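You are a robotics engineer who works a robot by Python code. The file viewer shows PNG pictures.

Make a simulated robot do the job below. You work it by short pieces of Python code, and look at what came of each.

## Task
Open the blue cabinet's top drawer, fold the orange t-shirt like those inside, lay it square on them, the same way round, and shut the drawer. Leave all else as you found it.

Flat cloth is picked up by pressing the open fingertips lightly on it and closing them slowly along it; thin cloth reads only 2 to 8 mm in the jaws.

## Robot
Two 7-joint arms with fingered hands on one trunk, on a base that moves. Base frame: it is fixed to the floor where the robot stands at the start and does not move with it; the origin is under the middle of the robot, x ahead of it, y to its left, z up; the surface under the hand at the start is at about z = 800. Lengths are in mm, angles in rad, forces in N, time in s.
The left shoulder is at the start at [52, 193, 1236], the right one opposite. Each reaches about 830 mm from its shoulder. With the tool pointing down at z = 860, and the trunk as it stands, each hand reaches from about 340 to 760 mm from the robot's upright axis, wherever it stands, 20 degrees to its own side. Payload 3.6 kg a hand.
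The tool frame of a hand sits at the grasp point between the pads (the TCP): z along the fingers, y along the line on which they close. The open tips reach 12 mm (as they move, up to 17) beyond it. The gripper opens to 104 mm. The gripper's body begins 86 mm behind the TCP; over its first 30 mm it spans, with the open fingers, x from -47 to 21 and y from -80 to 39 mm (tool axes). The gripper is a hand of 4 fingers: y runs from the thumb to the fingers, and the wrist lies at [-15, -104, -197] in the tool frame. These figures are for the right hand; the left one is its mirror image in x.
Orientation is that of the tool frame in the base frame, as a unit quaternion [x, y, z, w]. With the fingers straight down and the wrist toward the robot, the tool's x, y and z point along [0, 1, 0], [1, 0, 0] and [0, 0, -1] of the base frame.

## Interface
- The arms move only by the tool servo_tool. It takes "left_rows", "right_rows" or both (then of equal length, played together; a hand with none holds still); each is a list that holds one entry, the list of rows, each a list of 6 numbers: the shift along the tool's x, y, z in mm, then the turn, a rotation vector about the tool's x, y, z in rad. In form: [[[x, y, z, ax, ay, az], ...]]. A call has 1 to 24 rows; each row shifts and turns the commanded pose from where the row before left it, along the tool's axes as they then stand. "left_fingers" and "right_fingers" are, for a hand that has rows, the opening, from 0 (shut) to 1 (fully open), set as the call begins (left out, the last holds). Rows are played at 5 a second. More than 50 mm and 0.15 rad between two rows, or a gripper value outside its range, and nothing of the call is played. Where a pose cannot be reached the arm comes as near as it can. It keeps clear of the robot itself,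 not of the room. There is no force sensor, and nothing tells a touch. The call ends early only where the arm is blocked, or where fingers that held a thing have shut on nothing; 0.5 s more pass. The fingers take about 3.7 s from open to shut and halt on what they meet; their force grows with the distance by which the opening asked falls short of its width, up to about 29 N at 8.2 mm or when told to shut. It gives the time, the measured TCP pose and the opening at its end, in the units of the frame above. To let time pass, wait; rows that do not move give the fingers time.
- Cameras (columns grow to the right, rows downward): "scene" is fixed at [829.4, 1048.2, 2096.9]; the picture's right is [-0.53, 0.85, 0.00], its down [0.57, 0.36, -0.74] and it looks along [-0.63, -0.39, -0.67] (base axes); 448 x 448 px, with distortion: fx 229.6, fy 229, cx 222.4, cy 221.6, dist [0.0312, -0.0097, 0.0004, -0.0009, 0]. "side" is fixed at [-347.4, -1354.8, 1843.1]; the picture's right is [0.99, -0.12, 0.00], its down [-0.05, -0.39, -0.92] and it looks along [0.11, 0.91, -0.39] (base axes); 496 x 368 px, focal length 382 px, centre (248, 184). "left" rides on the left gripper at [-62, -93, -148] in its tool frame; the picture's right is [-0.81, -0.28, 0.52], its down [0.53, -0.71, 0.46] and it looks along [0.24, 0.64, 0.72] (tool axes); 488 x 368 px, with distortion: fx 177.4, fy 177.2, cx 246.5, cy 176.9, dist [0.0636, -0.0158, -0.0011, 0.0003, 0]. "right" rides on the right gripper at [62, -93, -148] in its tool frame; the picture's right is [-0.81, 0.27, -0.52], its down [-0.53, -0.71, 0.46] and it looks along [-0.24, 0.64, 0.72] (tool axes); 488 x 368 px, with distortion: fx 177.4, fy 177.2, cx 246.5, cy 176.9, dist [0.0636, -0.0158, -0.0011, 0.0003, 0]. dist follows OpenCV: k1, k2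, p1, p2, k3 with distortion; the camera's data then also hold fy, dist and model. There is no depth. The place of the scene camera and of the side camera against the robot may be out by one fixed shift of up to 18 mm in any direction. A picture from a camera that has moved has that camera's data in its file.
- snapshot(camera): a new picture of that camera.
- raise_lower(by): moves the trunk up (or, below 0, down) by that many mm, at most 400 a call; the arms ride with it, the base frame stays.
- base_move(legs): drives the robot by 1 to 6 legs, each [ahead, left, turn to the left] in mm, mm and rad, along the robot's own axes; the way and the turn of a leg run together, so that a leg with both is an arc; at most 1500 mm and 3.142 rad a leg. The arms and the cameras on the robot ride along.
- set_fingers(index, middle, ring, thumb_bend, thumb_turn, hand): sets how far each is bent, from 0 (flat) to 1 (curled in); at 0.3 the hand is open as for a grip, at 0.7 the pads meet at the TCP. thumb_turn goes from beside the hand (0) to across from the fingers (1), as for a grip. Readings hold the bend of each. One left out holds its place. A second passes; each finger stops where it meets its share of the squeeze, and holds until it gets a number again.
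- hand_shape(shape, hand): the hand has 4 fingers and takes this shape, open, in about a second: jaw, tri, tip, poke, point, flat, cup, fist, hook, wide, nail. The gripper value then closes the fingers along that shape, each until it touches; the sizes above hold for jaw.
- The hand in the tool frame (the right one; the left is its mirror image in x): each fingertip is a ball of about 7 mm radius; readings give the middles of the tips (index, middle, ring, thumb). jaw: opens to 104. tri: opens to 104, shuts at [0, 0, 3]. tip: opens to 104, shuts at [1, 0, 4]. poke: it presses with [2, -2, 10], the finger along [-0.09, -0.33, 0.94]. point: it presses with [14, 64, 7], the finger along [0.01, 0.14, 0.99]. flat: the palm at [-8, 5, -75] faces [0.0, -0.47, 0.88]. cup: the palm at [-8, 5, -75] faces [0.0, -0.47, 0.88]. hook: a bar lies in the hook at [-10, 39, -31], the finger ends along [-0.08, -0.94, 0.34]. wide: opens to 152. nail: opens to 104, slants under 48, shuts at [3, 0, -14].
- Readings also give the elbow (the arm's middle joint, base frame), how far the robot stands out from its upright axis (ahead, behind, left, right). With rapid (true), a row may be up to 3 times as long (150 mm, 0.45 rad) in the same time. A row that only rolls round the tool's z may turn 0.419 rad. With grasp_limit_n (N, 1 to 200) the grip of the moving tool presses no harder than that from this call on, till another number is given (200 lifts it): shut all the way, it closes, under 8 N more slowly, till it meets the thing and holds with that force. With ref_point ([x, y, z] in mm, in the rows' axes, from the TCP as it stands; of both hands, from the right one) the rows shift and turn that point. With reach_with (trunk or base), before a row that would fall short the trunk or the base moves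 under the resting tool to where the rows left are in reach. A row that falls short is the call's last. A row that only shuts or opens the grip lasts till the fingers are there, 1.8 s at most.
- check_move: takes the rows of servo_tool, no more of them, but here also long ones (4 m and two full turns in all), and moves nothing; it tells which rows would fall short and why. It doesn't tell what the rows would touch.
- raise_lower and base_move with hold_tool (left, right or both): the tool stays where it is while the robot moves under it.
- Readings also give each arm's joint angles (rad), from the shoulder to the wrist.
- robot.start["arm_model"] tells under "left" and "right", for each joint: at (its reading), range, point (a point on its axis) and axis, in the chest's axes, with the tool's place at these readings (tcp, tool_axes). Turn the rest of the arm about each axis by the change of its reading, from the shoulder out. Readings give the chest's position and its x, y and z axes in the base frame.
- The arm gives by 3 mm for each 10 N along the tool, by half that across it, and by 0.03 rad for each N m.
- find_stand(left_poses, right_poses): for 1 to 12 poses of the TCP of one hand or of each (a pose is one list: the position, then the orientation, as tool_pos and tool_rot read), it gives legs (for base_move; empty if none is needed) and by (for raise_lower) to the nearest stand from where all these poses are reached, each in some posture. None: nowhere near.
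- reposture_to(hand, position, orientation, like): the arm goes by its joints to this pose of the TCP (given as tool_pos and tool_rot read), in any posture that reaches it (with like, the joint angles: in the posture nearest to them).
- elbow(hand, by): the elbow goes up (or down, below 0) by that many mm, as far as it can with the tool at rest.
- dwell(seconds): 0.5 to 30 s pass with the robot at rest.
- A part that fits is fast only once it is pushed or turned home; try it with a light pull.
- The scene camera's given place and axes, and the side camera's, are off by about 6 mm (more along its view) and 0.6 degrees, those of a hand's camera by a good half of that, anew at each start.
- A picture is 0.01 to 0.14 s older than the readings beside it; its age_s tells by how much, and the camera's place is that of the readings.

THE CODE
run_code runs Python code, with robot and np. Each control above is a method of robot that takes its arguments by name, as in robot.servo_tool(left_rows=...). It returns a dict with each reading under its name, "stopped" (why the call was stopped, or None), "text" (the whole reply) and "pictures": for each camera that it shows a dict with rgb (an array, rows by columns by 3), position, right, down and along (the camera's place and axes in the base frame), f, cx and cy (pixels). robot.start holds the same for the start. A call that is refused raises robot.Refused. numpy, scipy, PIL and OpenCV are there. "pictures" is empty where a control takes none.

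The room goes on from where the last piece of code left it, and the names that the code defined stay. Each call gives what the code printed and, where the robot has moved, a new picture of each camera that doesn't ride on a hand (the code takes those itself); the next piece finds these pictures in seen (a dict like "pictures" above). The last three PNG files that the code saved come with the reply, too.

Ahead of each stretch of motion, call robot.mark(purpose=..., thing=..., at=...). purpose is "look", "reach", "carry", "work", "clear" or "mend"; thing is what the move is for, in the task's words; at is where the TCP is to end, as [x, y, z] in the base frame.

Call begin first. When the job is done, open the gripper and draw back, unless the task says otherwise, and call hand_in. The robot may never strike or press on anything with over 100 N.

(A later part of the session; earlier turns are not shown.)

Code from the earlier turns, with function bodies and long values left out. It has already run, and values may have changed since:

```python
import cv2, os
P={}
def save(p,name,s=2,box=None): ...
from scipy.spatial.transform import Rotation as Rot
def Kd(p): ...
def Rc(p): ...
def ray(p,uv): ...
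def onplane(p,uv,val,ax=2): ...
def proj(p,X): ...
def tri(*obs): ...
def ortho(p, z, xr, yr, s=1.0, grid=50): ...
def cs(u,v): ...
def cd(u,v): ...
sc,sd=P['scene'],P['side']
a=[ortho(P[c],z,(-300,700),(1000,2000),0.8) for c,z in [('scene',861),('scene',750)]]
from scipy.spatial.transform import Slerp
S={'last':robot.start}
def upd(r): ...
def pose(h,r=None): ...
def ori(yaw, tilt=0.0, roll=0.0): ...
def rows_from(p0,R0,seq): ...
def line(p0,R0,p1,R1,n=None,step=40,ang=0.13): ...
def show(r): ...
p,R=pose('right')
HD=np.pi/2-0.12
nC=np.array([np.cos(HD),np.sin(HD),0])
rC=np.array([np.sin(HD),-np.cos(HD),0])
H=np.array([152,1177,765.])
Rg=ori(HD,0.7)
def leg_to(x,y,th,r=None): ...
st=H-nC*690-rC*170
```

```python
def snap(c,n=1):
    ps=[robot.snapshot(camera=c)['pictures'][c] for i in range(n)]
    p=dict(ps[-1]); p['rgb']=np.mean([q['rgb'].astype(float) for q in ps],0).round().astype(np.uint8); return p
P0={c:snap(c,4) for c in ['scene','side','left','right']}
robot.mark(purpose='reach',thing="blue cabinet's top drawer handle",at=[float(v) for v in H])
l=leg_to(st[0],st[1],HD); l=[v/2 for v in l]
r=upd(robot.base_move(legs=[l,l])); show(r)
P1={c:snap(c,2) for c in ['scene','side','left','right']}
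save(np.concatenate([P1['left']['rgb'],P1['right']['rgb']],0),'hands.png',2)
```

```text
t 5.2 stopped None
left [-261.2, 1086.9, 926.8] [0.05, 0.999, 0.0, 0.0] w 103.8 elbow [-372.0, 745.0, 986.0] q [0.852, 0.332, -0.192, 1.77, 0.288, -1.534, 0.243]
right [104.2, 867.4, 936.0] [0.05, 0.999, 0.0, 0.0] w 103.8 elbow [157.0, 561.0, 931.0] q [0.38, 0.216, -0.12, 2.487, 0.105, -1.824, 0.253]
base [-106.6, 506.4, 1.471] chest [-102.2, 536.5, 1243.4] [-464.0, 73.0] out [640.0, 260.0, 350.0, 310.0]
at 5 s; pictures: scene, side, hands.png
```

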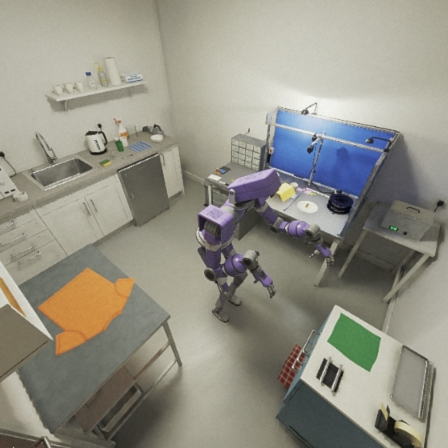

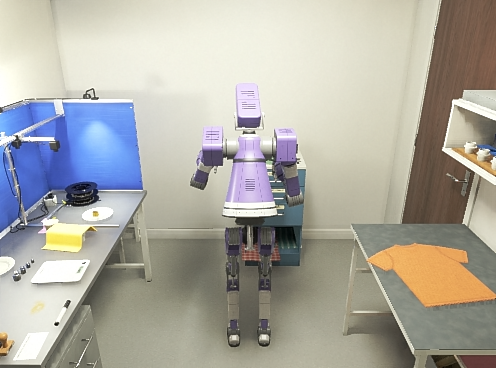

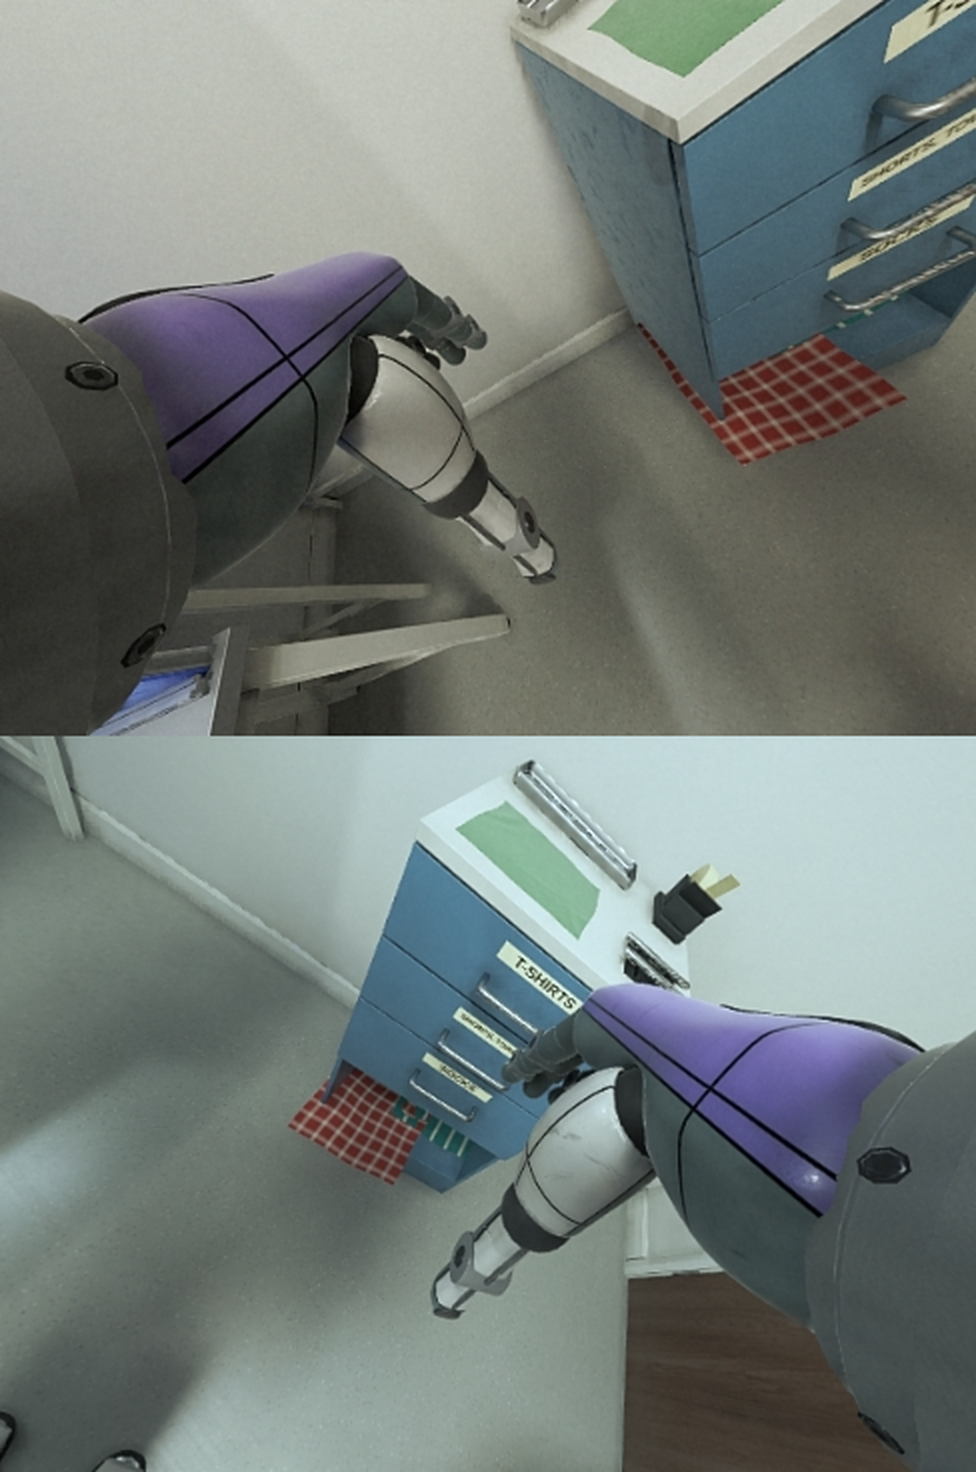

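```python
save(P1['left'],'a.png',7,(320,0,488,130))
save(P1['right'],'b.png',8,(180,30,320,190))
save(seen['side'],'c.png',8,(240,140,320,275))
```

```text
at 5 s; pictures: a.png, b.png, c.png
```

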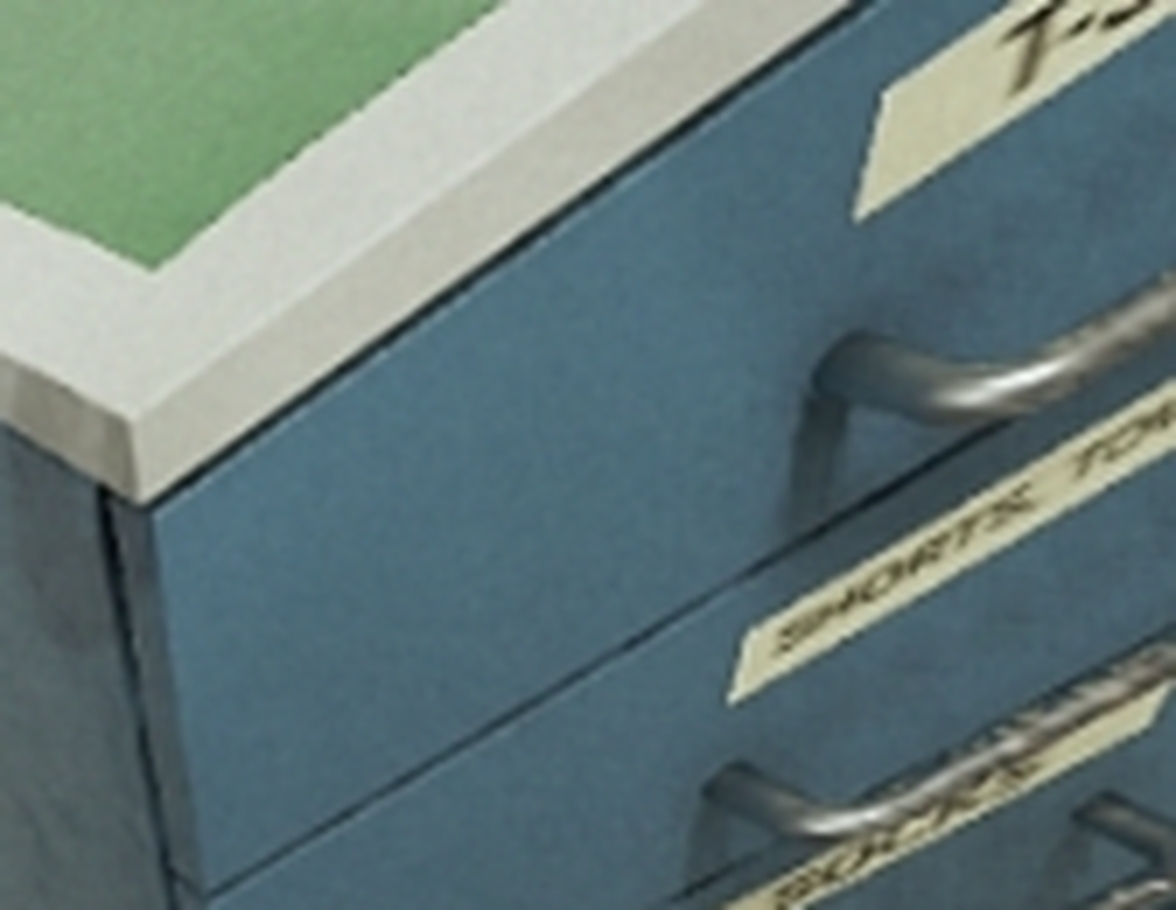

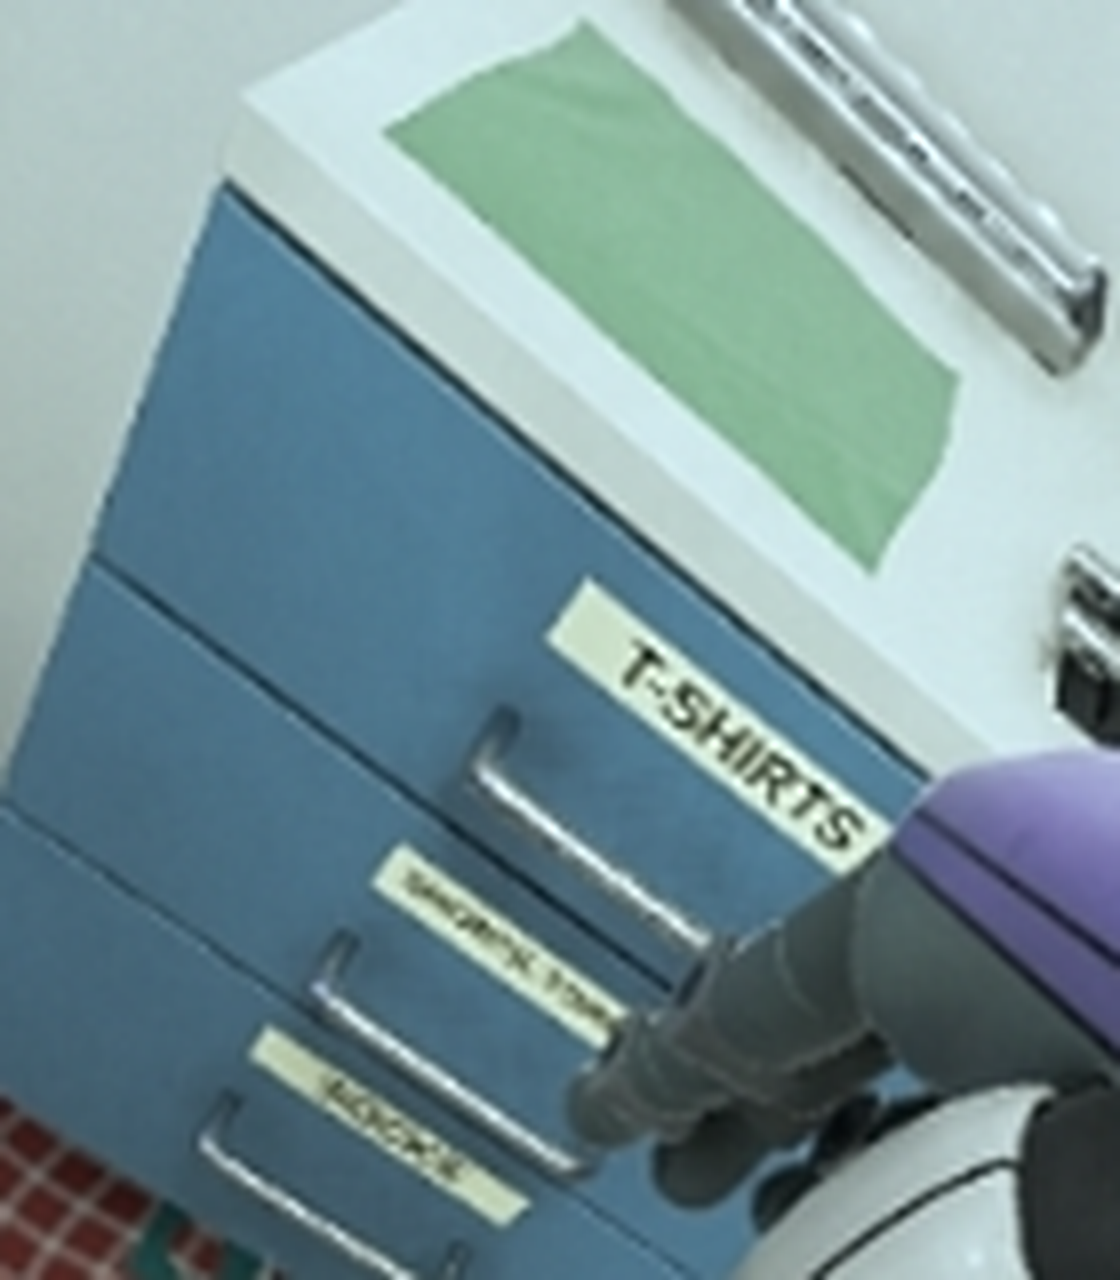

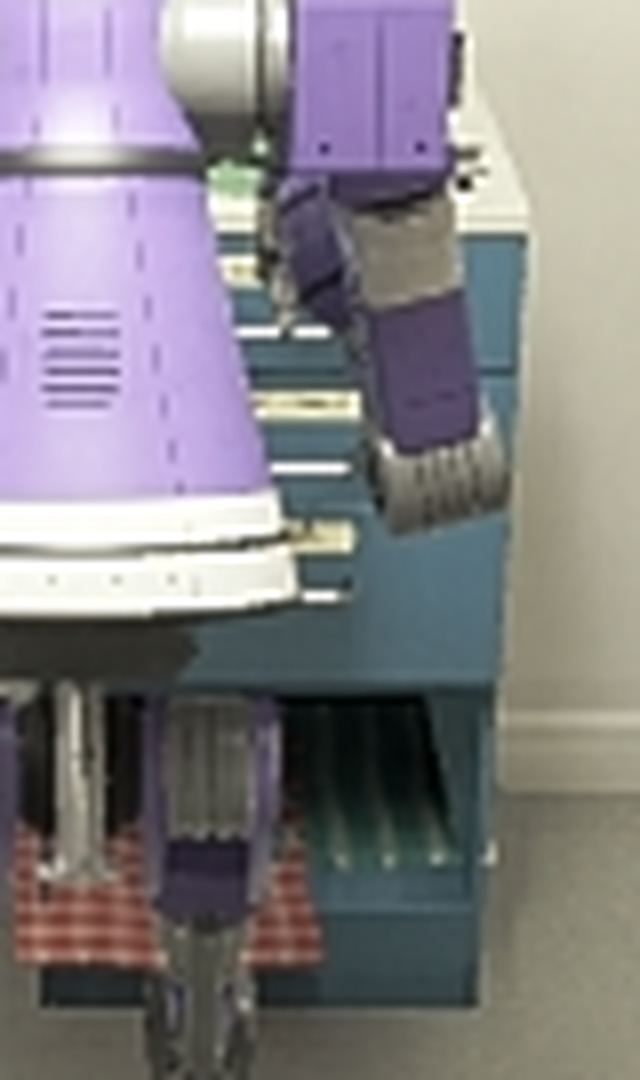

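```python
def cr(box,s): return lambda u,v:(box[0]+u/s-.5,box[1]+v/s-.5)
A=cr((320,0),7); B=cr((180,30),8); L,Rr=P1['left'],P1['right']
C0=np.array([156.5,1212.5,0])
def cab(X): X=np.array(X); return np.array([(X-C0)@rC,(X-C0)@nC,X[2]]).round(1)
for n,a,b in [('top corner',(133,420),(243,95)),('drawer TL',(153,513),(226,190)),('drawer BL',(210,897),(95,555)),('green',(153,271),(384,131)),('label TL',(884,95),(590,577)),('label BL',(855,222),(545,637)),('post',(840,365),(505,718)),('bend',(975,400),(480,770)),('post2',(728,783),(345,942))]:
    X,e=tri((L,A(*a)),(Rr,B(*b))); print(n,X,e,cab(X))
for z in (755,760,765,770):
    print(z,[cab(onplane(Rr,B(*b),z)) for b in [(520,805),(690,935)]],[cab(onplane(L,A(*a),z)) for a in [(1090,352),(1170,305)]])
print([cab(onplane(Rr,B(*b),850)) for b in [(226,184),(560,470),(925,778)]],[cab(onplane(L,A(*a),850)) for a in [(153,509),(500,255),(850,5)]])
```

```text
top corner [ -47.4 1234.8  888.5] [1.6, 1.6] [-205.1   -2.3  888.5]
drawer TL [ -44.1 1237.4  863.5] [2.0, 2.0] [-2.021e+02  7.000e-01  8.635e+02]
drawer BL [ -44.  1237.3  731.4] [1.7, 1.7] [-2.020e+02  6.000e-01  7.314e+02]
green [ -15.  1270.5  889.6] [2.2, 2.2] [-177.2   37.1  889.6]
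label TL [  98.7 1217.2  845.2] [2.4, 2.4] [-57.9  -2.3 845.2]
label BL [  98.  1216.3  820.2] [1.6, 1.6] [-58.5  -3.2 820.2]
post [ 102.4 1215.3  785.5] [2.0, 2.0] [-54.   -3.7 785.5]
bend [ 101.4 1186.3  783.4] [1.2, 1.2] [-51.6 -32.6 783.4]
post2 [ 102.8 1215.6  649.8] [1.4, 1.4] [-53.7  -3.4 649.8]
755 [array([-29.8,   6.1, 755. ]), array([ 53. ,   5.2, 755. ])] [array([ -7. , -17.1, 755. ]), array([  8.5, -17.6, 755. ])]
760 [array([-30.5,  -0.8, 760. ]), array([ 51.1,  -1.6, 760. ])] [array([-12.2, -21. , 760. ]), array([  3.2, -21.5, 760. ])]
765 [array([-31.1,  -7.6, 765. ]), array([ 49.2,  -8.4, 765. ])] [array([-17.3, -24.9, 765. ]), array([ -2.2, -25.4, 765. ])]
770 [array([-31.7, -14.4, 770. ]), array([ 47.3, -15.2, 770. ])] [array([-22.5, -28.8, 770. ]), array([ -7.6, -29.3, 770. ])]
[array([-212.1,   35.4,  850. ]), array([-83.9,  35. , 850. ]), array([ 80.1,  32.8, 850. ])] [array([-194.6,   15.9,  850. ]), array([-116.8,   17.3,  850. ]), array([-48.9,  17.4, 850. ])]
at 5 s; pictures: none, as the robot has not moved
```

```python
print([cab(onplane(Rr,B(*b),649)) for b in [(318,995),(582,1172)]], cab(onplane(L,A(1095,808),649.8)))
print([cab(onplane(Rr,B(*b),784)) for b in [(520,805),(690,935)]],[cab(onplane(L,A(*a),784)) for a in [(1090,352),(1170,305)]])
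```

```text
[array([-50.7, -35.2, 649. ]), array([ 84.7, -33.1, 649. ])] [-17.3 -67.3 649.8]
[array([-33.4, -33.5, 784. ]), array([ 42.1, -34.3, 784. ])] [array([-36.9, -39.7, 784. ]), array([-22.7, -40.2, 784. ])]
at 5 s; pictures: none, as the robot has not moved
```

```python
def W(r_,n_,z): return C0+rC*r_+nC*n_+np.array([0,0,z])
def mark(purpose,thing,at): robot.mark(purpose=purpose,thing=thing,at=[float(v) for v in at])
def ease(p0,R0,p1,R1,n):
    p0=np.array(p0,float);p1=np.array(p1,float); sl=Slerp([0,1],Rot.concatenate([R0,R1]))
    t=np.arange(1,n+1)/n; t=0.5*t+0.5*(3*t*t-2*t**3)
    return [(p0+(p1-p0)*a,sl(min(a,1))) for a in t]
H=W(12,-35,784); Rg=ori(HD,0.9)
p,R=pose('right')
pre=H-Rg.apply([0,0,55])
seq=ease(p,R,pre,Rg,11)
chk=robot.check_move(right_rows=[rows_from(p,R,seq+[(H,Rg),(H-nC*150,Rg),(H-nC*330,Rg)])]); print(chk['text'])
if 'every row' in chk['text']:
    mark('reach',"top drawer's handle",H)
    r=upd(robot.servo_tool(right_rows=[rows_from(p,R,seq)],right_fingers=0.34)); show(r); print(r['right_fingertips'])
    P2={c:snap(c,2) for c in ['left','right']}
    im=cv2.resize(P2['right']['rgb'],None,fx=3,fy=3,interpolation=cv2.INTER_CUBIC)
    for uv in proj(P2['right'],[W(x,-35,784) for x in (-52,-20,12,50,85)]+[W(-54,-3,785)]): cv2.circle(im,tuple(int(v) for v in (uv+.5)*3),3,(255,0,0),-1)
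    save(im,'a.png',1); save(P2['left'],'b.png',2)
```

```text
every row is in reach
right fingertips at the last pose, as now bent (base frame): [[123.0, 888.0, 828.0], [140.0, 887.0, 828.0], [157.0, 882.0, 830.0], [120.0, 814.0, 737.0]]
t 7.9 stopped None
left [-262.1, 1087.7, 926.6] [0.05, 0.999, 0.0, 0.0] w 103.8 elbow [-373.0, 746.0, 985.0] q [0.852, 0.332, -0.192, 1.772, 0.286, -1.536, 0.243]
right [158.2, 1133.8, 818.3] [0.053, 0.898, 0.435, 0.026] w 35.5 elbow [102.0, 640.0, 940.0] q [0.62, -0.002, 0.073, 1.141, -0.314, 0.171, 0.29]
base [-106.9, 506.7, 1.471] chest [-103.2, 537.3, 1243.2] [-464.0, 73.0] out [680.0, 260.0, 350.0, 280.0]
[[6.2, 24.9, 4.0], [-11.4, 24.9, 4.4], [-26.9, 24.5, -0.3], [0.2, -26.3, 3.4]]
at 8 s; pictures: scene, side, a.png, b.png
```

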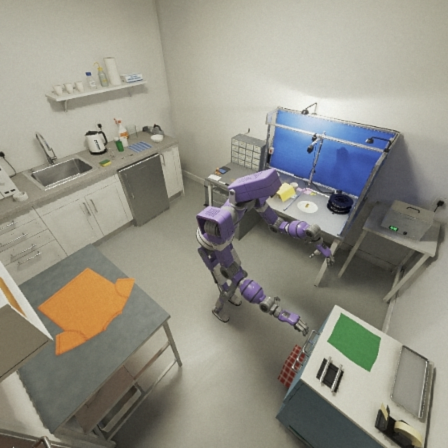

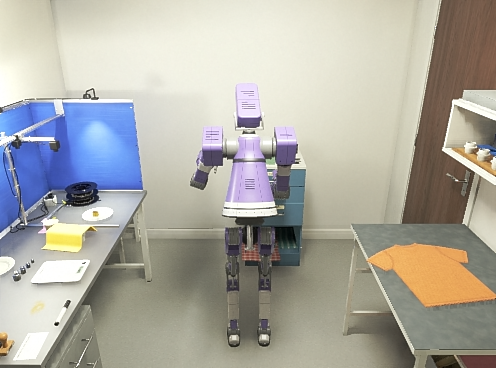

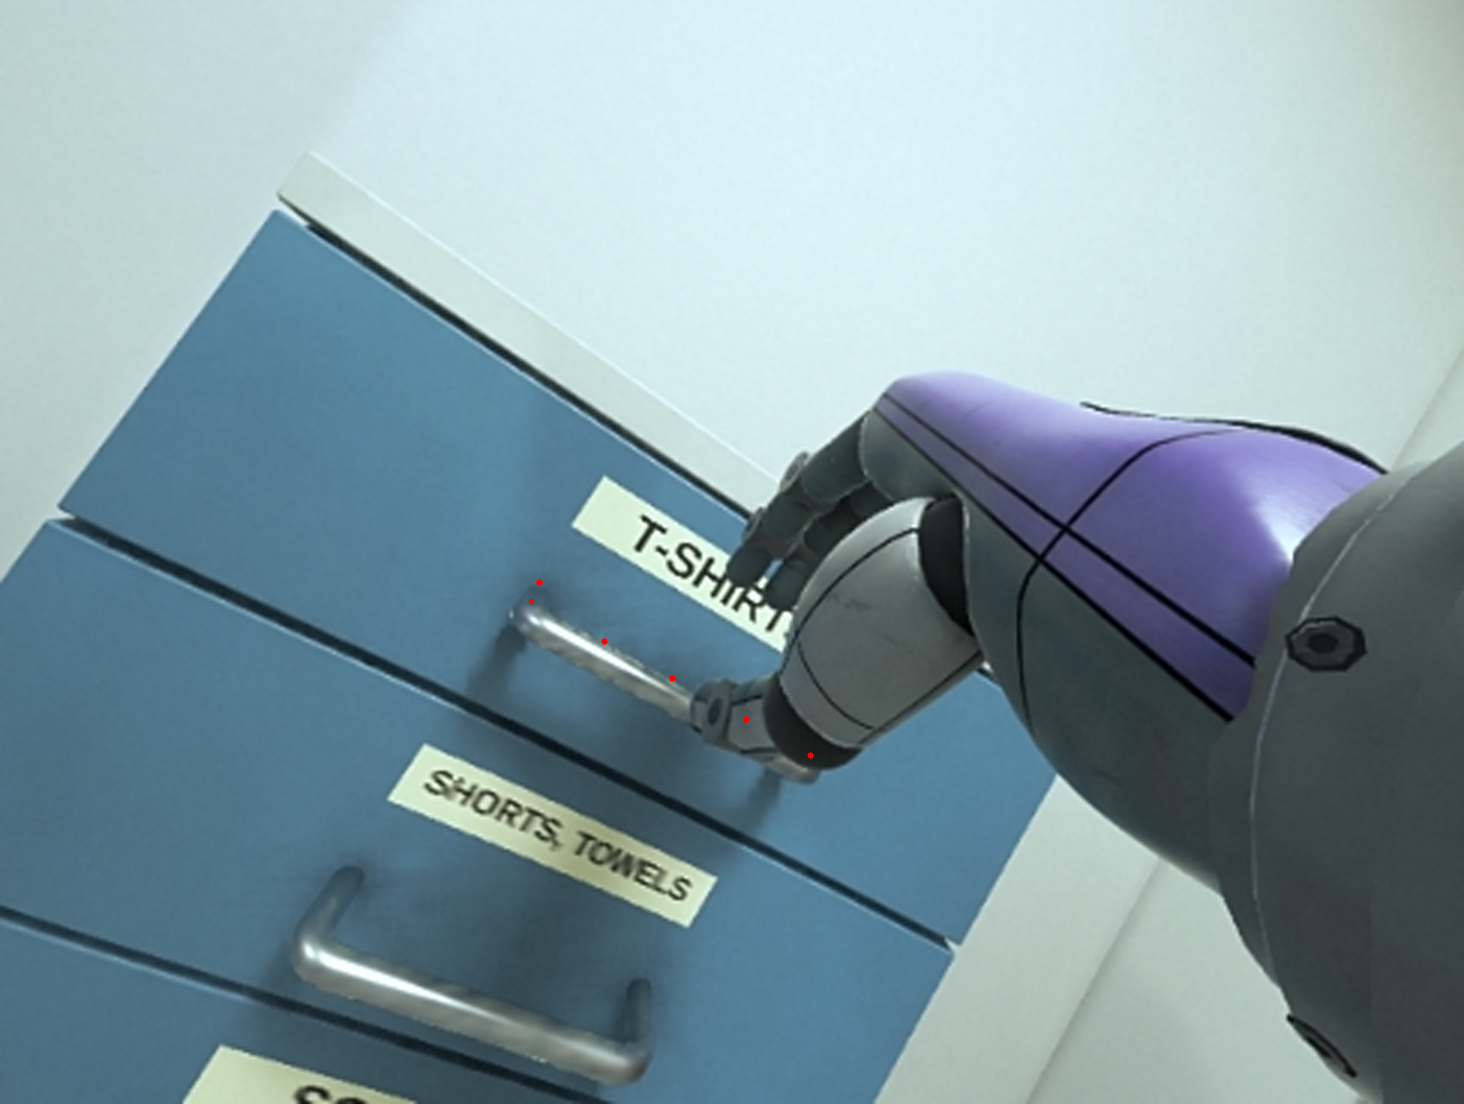

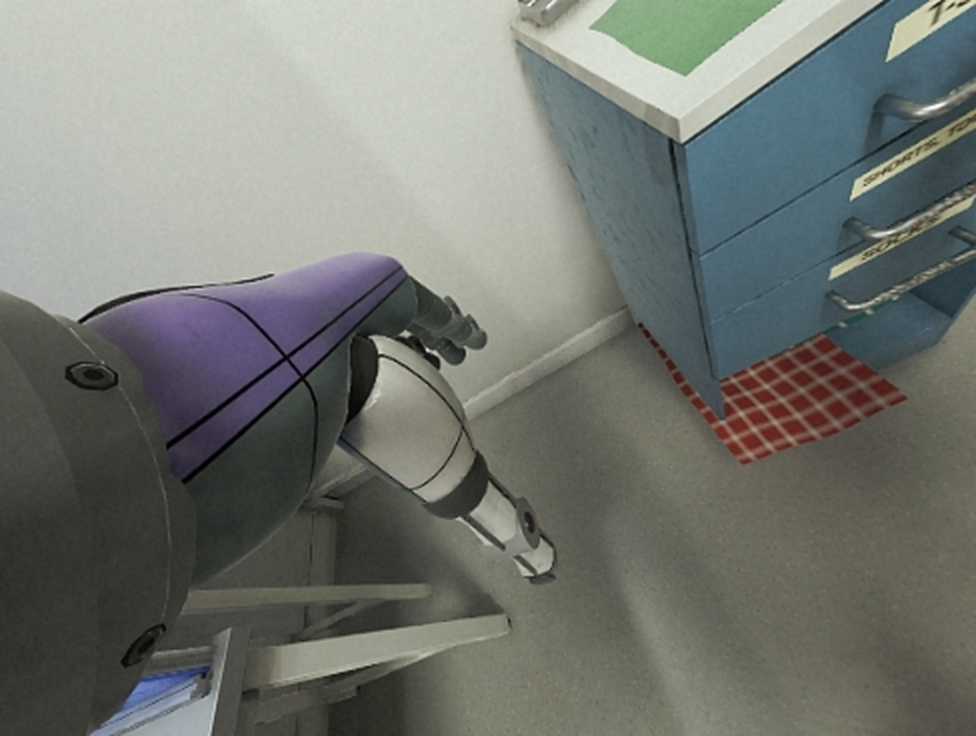

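```python
D=cr((0,0),3); R2=P2['right']
pts={'top corner':((133,420),(243,95),(309,151)),'drawer TL':((153,513),(226,190),(277,210)),'drawer BL':((210,897),(95,555),(59,507)),'label TL':((884,95),(590,577),(605,476)),'label BL':((855,222),(545,637),(571,524)),'post2':((728,783),(345,942),(350,880)),'l2TL':((750,630),(396,843),(425,744)),'l2BL':((728,706),(371,883),(387,799))}
for n,(a,b,d) in pts.items():
    X,e=tri((L,A(*a)),(Rr,B(*b)),(R2,D(*d))); X2,e2=tri((Rr,B(*b)),(R2,D(*d))); X3,e3=tri((L,A(*a)),(R2,D(*d)))
    print(n,cab(X),e,cab(X2),e2,cab(X3),e3)
for z in (772,776,780):
    print(z,[cab(onplane(R2,D(*d),z)) for d in [(545,630),(690,706)]],[cab(onplane(Rr,B(*b),z)) for b in [(520,805),(690,935)]],[cab(onplane(L,A(*a),z)) for a in [(1090,352),(1170,305)]])
```

```text
top corner [-2.055e+02  4.000e-01  8.856e+02] [1.6, 3.0, 2.8] [-208.9    6.7  885. ] [1.9, 1.9] [-2.052e+02 -8.000e-01  8.841e+02] [1.5, 1.5]
drawer TL [-203.1    2.1  861. ] [1.4, 3.7, 3.5] [-206.2    8.2  860. ] [3.0, 3.0] [-2.032e+02  5.000e-01  8.595e+02] [1.8, 1.8]
drawer BL [-202.5    1.3  728.9] [0.6, 3.2, 2.9] [-204.8    6.1  726.2] [2.8, 2.8] [-2.028e+02  1.000e-01  7.278e+02] [1.3, 1.3]
label TL [-56.2   1.3 841.9] [2.2, 3.7, 1.9] [-56.4  12.1 840.1] [0.5, 0.5] [-5.560e+01 -3.000e-01  8.402e+02] [0.2, 0.2]
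label BL [-5.67e+01  6.00e-01  8.16e+02] [1.8, 3.3, 2.4] [-57.2  12.8 812.4] [0.4, 0.4] [-5.580e+01 -4.000e-01  8.145e+02] [1.1, 1.1]
post2 [-5.12e+01 -4.00e-01  6.44e+02] [0.8, 3.7, 3.0] [-50.6  42.8 606.5] [0.8, 0.8] [-4.950e+01  1.000e-01  6.408e+02] [0.6, 0.6]
l2TL [-5.670e+01  1.000e-01  7.054e+02] [1.7, 3.8, 3.6] [-57.5  26.5 687.1] [1.2, 1.2] [-54.7   0.8 702.9] [1.7, 1.7]
l2BL [-56.6   0.8 678.7] [1.1, 4.0, 3.4] [-57.   35.9 652. ] [0.3, 0.3] [-55.2   0.9 676. ] [1.3, 1.3]
772 [array([-41.1, -17.5, 772. ]), array([ 32.1, -14.7, 772. ])] [array([-31.9, -17.1, 772. ]), array([ 46.6, -17.9, 772. ])] [array([-24.5, -30.4, 772. ]), array([ -9.8, -30.9, 772. ])]
776 [array([-41.6, -31.8, 776. ]), array([ 27.1, -29.2, 776. ])] [array([-32.4, -22.6, 776. ]), array([ 45.1, -23.4, 776. ])] [array([-28.6, -33.5, 776. ]), array([-14.1, -34. , 776. ])]
780 [array([-42.2, -46.1, 780. ]), array([ 22. , -43.6, 780. ])] [array([-32.9, -28. , 780. ]), array([ 43.6, -28.8, 780. ])] [array([-32.7, -36.6, 780. ]), array([-18.4, -37.1, 780. ])]
at 8 s; pictures: none, as the robot has not moved
```

```python
H=W(15,-35,777.5)+Rg.apply([0,0,1.5])
p,R=pose('right')
mark('reach',"top drawer's handle",H)
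seq=[(H-Rg.apply([0,0,d]),Rg) for d in (36,18,6,0)]
r=upd(robot.servo_tool(right_rows=[rows_from(p,R,seq)])); show(r)
r=upd(robot.servo_tool(right_rows=[[[0]*6]],right_fingers=0.0)); show(r); print(r['right_fingertips'],r['right_bend']); print(r['text'][:300])
save(snap('right'),'a.png',2.5)
```

```text
t 9.2 stopped None
left [-262.0, 1087.5, 926.5] [0.05, 0.999, 0.0, 0.0] w 103.8 elbow [-373.0, 746.0, 985.0] q [0.852, 0.332, -0.192, 1.77, 0.288, -1.536, 0.243]
right [167.3, 1177.3, 776.7] [0.053, 0.898, 0.435, 0.025] w 35.5 elbow [114.0, 729.0, 990.0] q [0.949, -0.005, 0.208, 0.461, -0.302, 0.524, 0.143]
base [-106.9, 506.6, 1.471] chest [-103.0, 537.2, 1243.2] [-464.0, 73.0] out [730.0, 260.0, 350.0, 280.0]
t 11.0 stopped None
left [-262.0, 1087.7, 926.3] [0.05, 0.999, 0.0, 0.0] w 103.8 elbow [-373.0, 746.0, 985.0] q [0.852, 0.332, -0.192, 1.77, 0.288, -1.536, 0.243]
right [167.4, 1177.8, 776.5] [0.051, 0.898, 0.435, 0.027] w 4.8 elbow [114.0, 730.0, 990.0] q [0.951, -0.003, 0.206, 0.459, -0.304, 0.524, 0.141]
base [-106.9, 506.7, 1.471] chest [-103.0, 537.5, 1243.1] [-464.0, 73.0] out [720.0, 260.0, 350.0, 280.0]
[[6.6, 9.0, 4.6], [-10.6, 8.6, 3.9], [-27.6, 10.1, 1.1], [1.5, -10.8, 1.6]] [0.68, 0.69, 0.68, 0.66, 1.0]
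t: 11.0
left_tool_pos: [-262.0, 1087.7, 926.3]
left_tool_rot: [0.05, 0.999, 0.0, 0.0]
left_gripper_width: 103.8
left_shape: jaw
left_bend: [0.3, 0.3, 0.3, 0.3, 0.97]
left_fingertips: [[-6.0, 57.8, 2.6], [11.3, 59.0, 4.4], [28.3, 60.1, 0.0], [-0.4, -59.6, 2.2]]
left_joint angles: [0.852, 0.332, -0.19
at 11 s; pictures: scene, side, a.png
```

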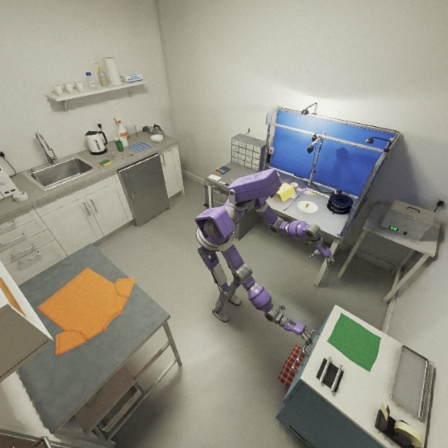

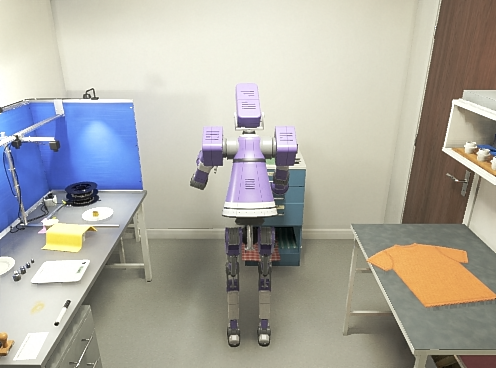

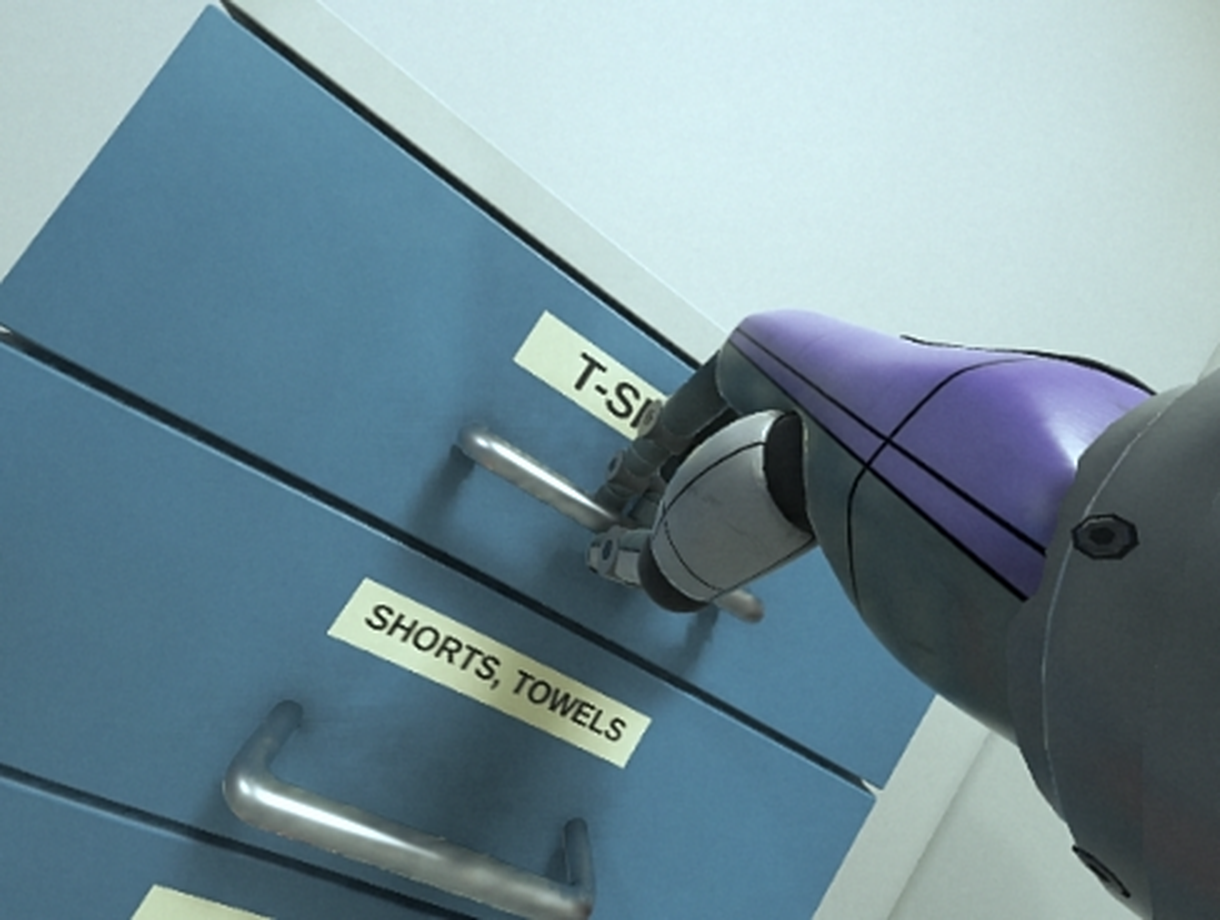

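```python
Hc=H.copy()
tgt=H-nC*240
mark('work',"pull the top drawer open",tgt)
ds=[6,18,36,58,82,106,130,154,178,200,218,232,240]
seq=[(H-nC*d,Rg) for d in ds]
r=upd(robot.servo_tool(right_rows=[rows_from(H,Rg,seq)])); show(r); print(r['right_fingertips'], cab(r['right_tool_pos']))
P3={c:snap(c,3) for c in ['scene','left','right']}
save(np.concatenate([P3['left']['rgb'],P3['right']['rgb']],0),'hands.png',2)
save(P3['scene'],'a.png',7,(230,270,380,420))
```

```text
t 14.1 stopped None
left [-262.2, 1087.9, 926.3] [0.05, 0.999, 0.0, 0.0] w 103.8 elbow [-373.0, 746.0, 985.0] q [0.852, 0.332, -0.192, 1.772, 0.288, -1.536, 0.243]
right [137.5, 939.2, 776.8] [0.051, 0.899, 0.434, 0.026] w 4.2 elbow [75.0, 459.0, 933.0] q [0.026, -0.033, 0.093, 1.613, -0.286, 0.295, 0.271]
base [-106.9, 506.6, 1.471] chest [-103.2, 537.8, 1243.1] [-464.0, 73.0] out [640.0, 260.0, 350.0, 280.0]
[[7.4, 8.3, 4.2], [-10.6, 8.6, 3.9], [-28.2, 9.2, -0.3], [1.6, -12.1, 1.6]] [  13.9 -273.6  776.8]
at 14 s; pictures: scene, side, hands.png, a.png
```

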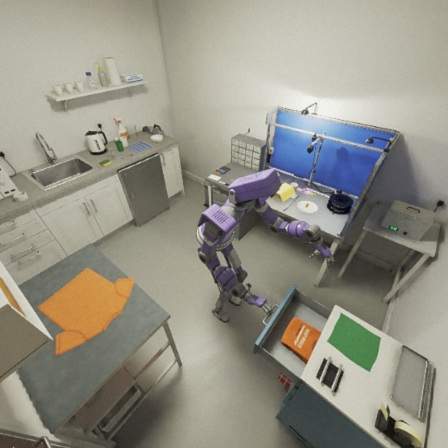

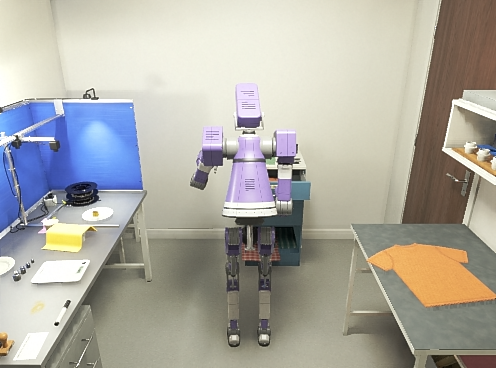

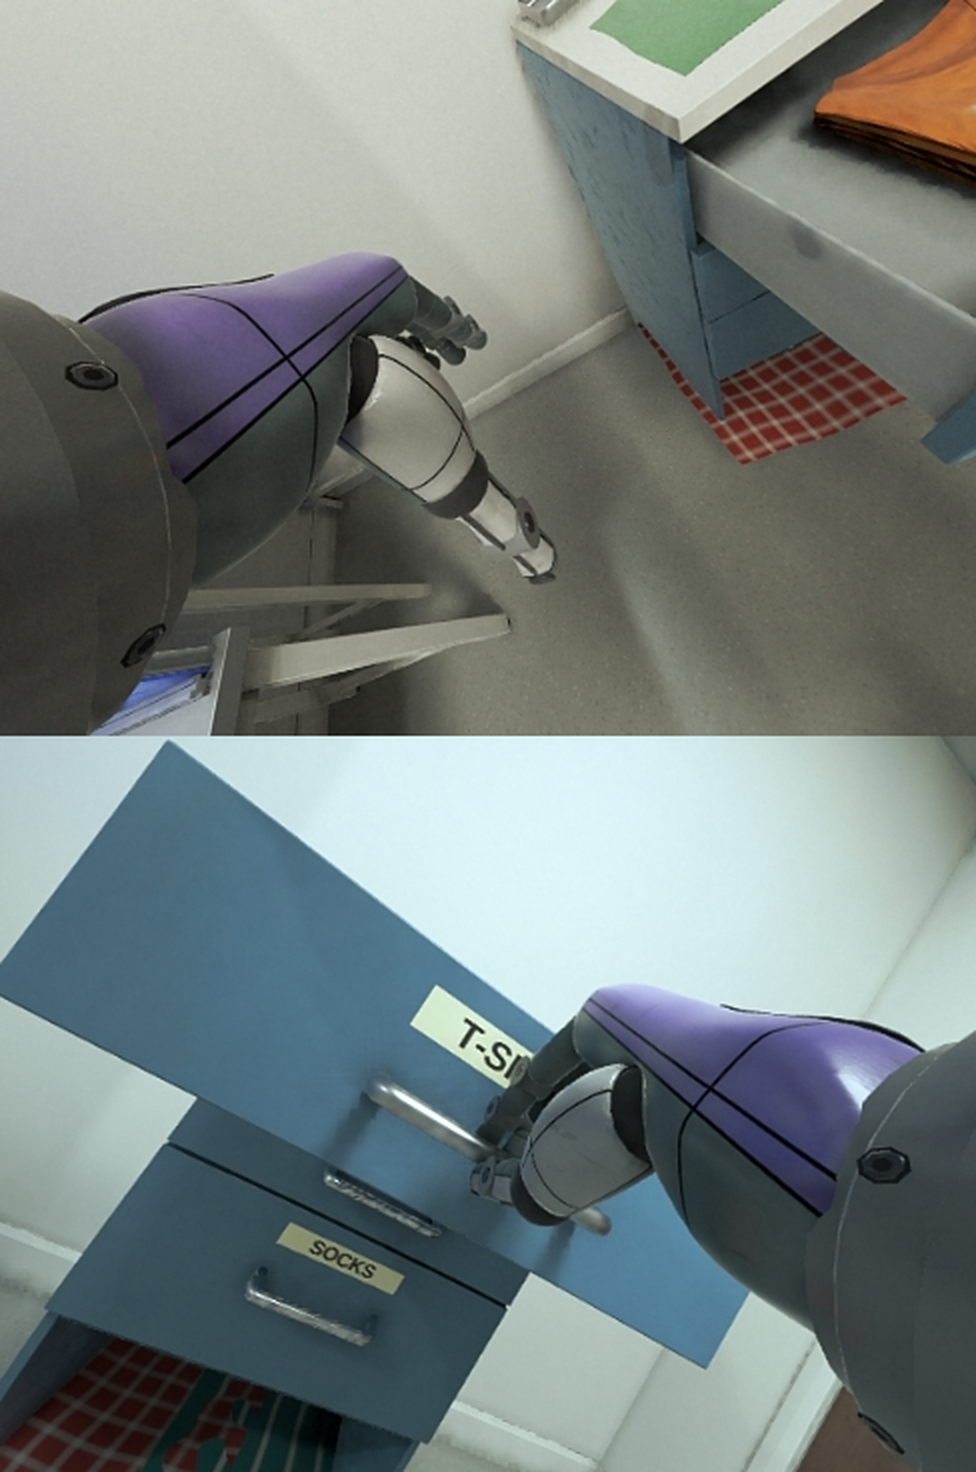

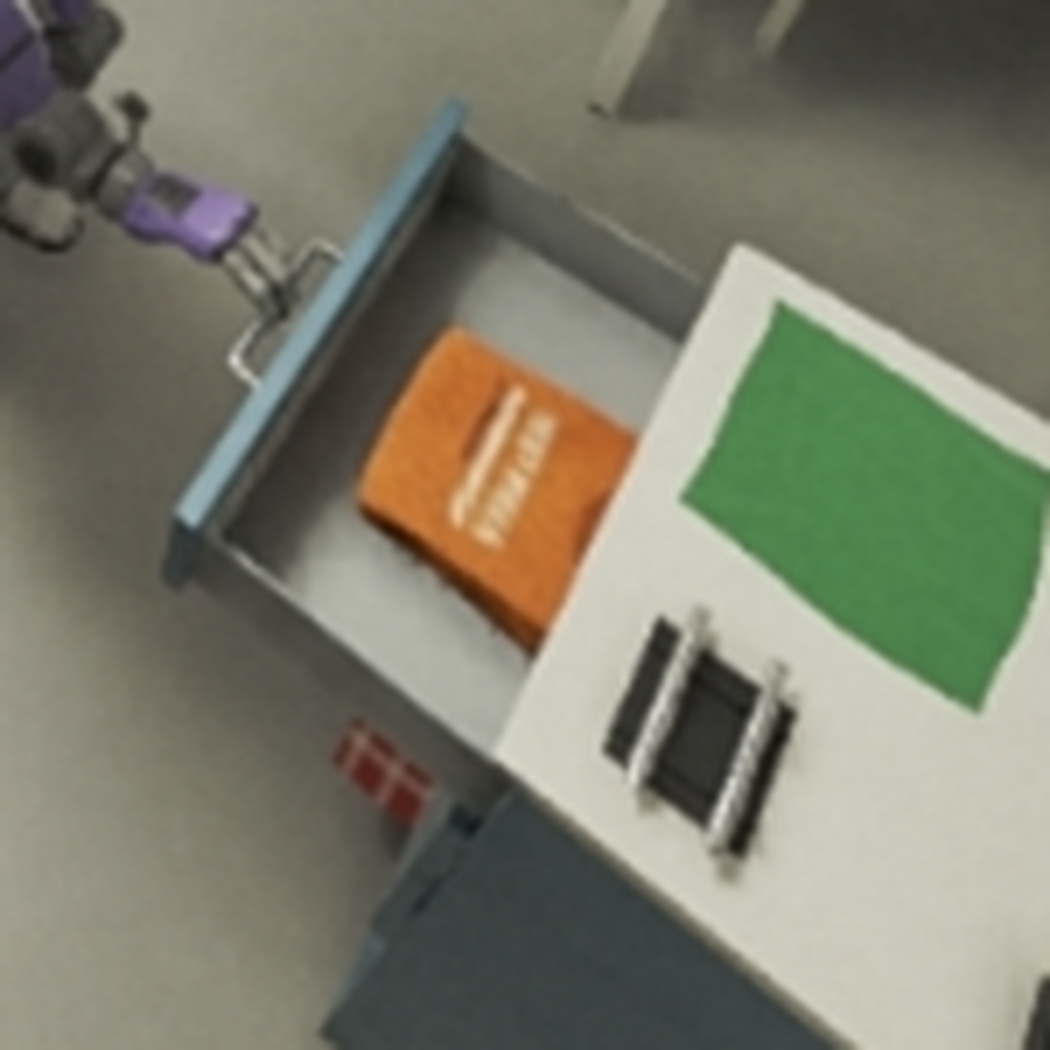

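```python
def orthoC(p,z,rr,nr,s=2.0,grid=50,Wf=None):
    Wf=Wf or (lambda a,b:(C0[None]+a[:,None]*rC+b[:,None]*nC))
    ns=np.arange(nr[1],nr[0],-1/s); rs=np.arange(rr[0],rr[1],1/s)
    NN,RR=np.meshgrid(ns,rs,indexing='ij')
    X=Wf(RR.ravel(),NN.ravel()); X[:,2]=z
    uv=proj(p,X).astype(np.float32)
    im=cv2.remap(np.ascontiguousarray(p['rgb']).astype(np.uint8),uv[:,0].reshape(NN.shape),uv[:,1].reshape(NN.shape),cv2.INTER_CUBIC)
    if grid:
        ov=im.copy()
        for x in np.arange(np.ceil(nr[0]/grid)*grid,nr[1],grid):
            r=int(round((nr[1]-x)*s)); cv2.line(ov,(0,r),(im.shape[1],r),(255,255,255),1)
        for y in np.arange(np.ceil(rr[0]/grid)*grid,rr[1],grid):
            c=int(round((y-rr[0])*s)); cv2.line(ov,(c,0),(c,im.shape[0]),(255,255,255),1)
        im=cv2.addWeighted(im,0.8,ov,0.2,0)
        for x in np.arange(np.ceil(nr[0]/grid)*grid,nr[1],grid):
            r=int(round((nr[1]-x)*s)); cv2.putText(im,str(int(x)),(0,r),0,0.4,(255,255,0),1)
        for y in np.arange(np.ceil(rr[0]/grid)*grid,rr[1],grid):
            c=int(round((y-rr[0])*s)); cv2.putText(im,str(int(y)),(c,12),0,0.4,(255,255,0),1)
    return im
save(np.concatenate([orthoC(P3[c],z,(-250,250),(-300,150),1.6) for c,z in (('scene',760),('left',780))],1),'a.png',1)
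print(robot.check_move(right_rows=[rows_from(H-nC*240,Rg,[(H-nC*d,Rg) for d in (280,320,350,380,410)])])['text'])
```

```text
every row is in reach
right fingertips at the last pose, as now bent (base frame): [[112.0, 779.0, 781.0], [129.0, 778.0, 782.0], [147.0, 772.0, 784.0], [116.0, 764.0, 767.0]]
at 14 s; pictures: scene, side, a.png
```

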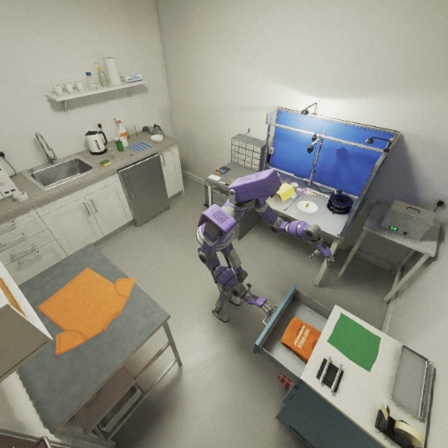

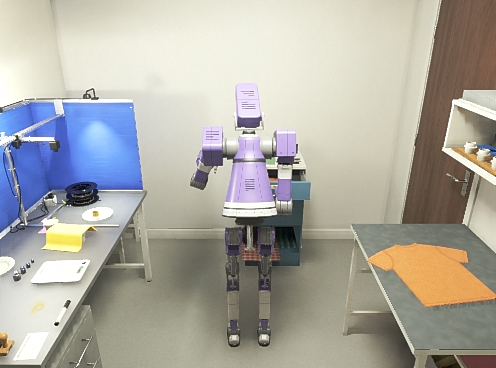

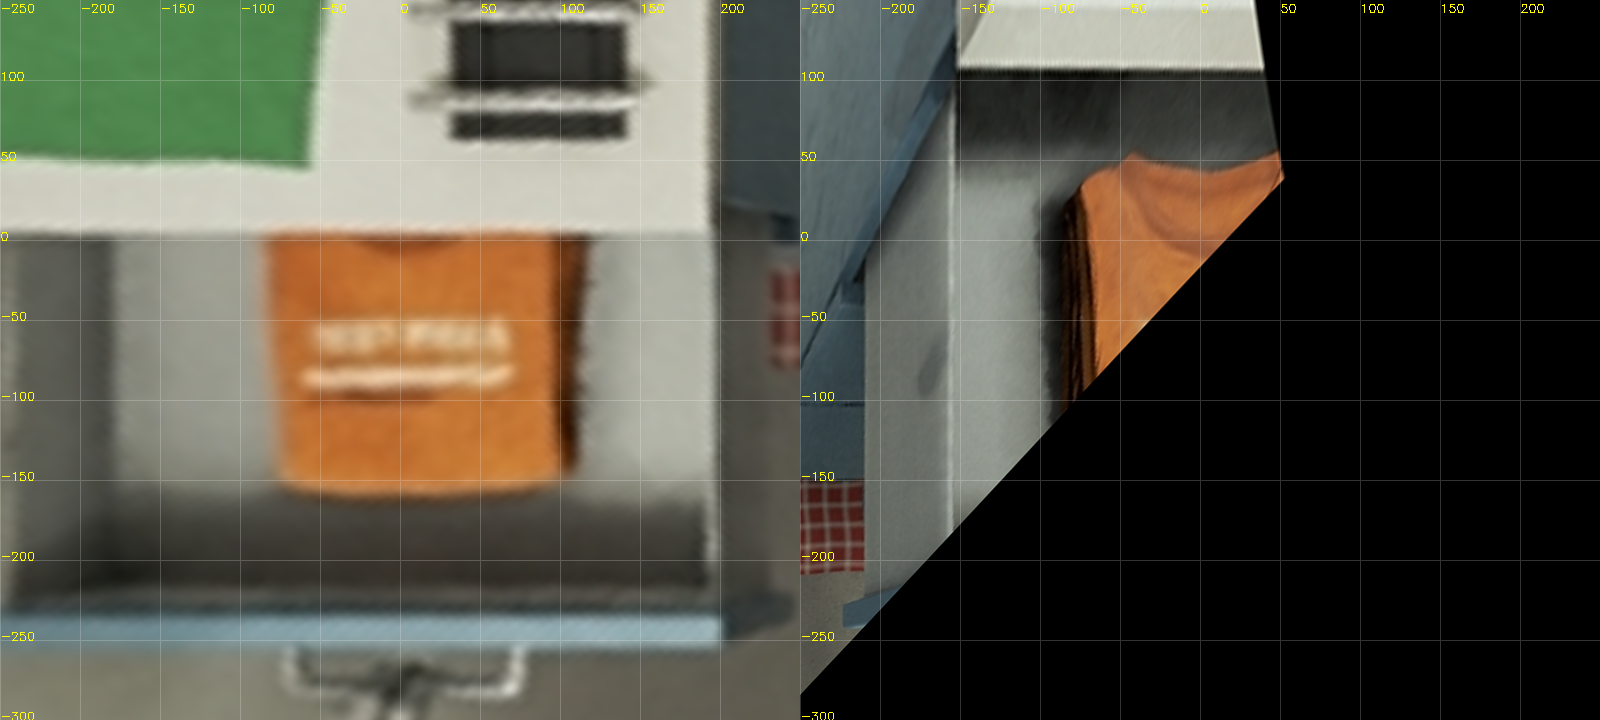

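```python
mark('work',"pull the top drawer open",H-nC*350)
cur=240
for ds in ([252,270,288,304,316],[326,338,350]):
    r=upd(robot.servo_tool(right_rows=[rows_from(H-nC*cur,Rg,[(H-nC*d,Rg) for d in ds])])); cur=ds[-1]
    lag=cab(r['right_tool_pos'])-cab(H-nC*cur)
    print(r['stopped'],cur,lag,r['right_gripper_width'],r['right_fingertips'])
    if r['stopped'] or abs(lag[1])>2.5 or r['right_gripper_width']<2: break
P4={c:snap(c,4) for c in ['scene','left','right']}
save(np.concatenate([P4['left']['rgb'],P4['right']['rgb']],0),'hands.png',2)
save(np.concatenate([orthoC(P4[c],z,(-250,250),(-400,50),1.6) for c,z in (('scene',760),('left',780))],1),'a.png',1)
```

```text
None 316 [-1.7  0.2  0.3] 4.0 [[7.4, 8.3, 4.2], [-10.6, 8.6, 3.9], [-28.2, 9.2, -0.3], [1.6, -12.1, 1.6]]
None 350 [-1.7 -0.3  0.4] 4.0 [[7.4, 8.3, 4.2], [-10.6, 8.6, 3.9], [-28.2, 9.2, -0.3], [1.7, -12.3, 3.4]]
at 16 s; pictures: scene, side, hands.png, a.png
```

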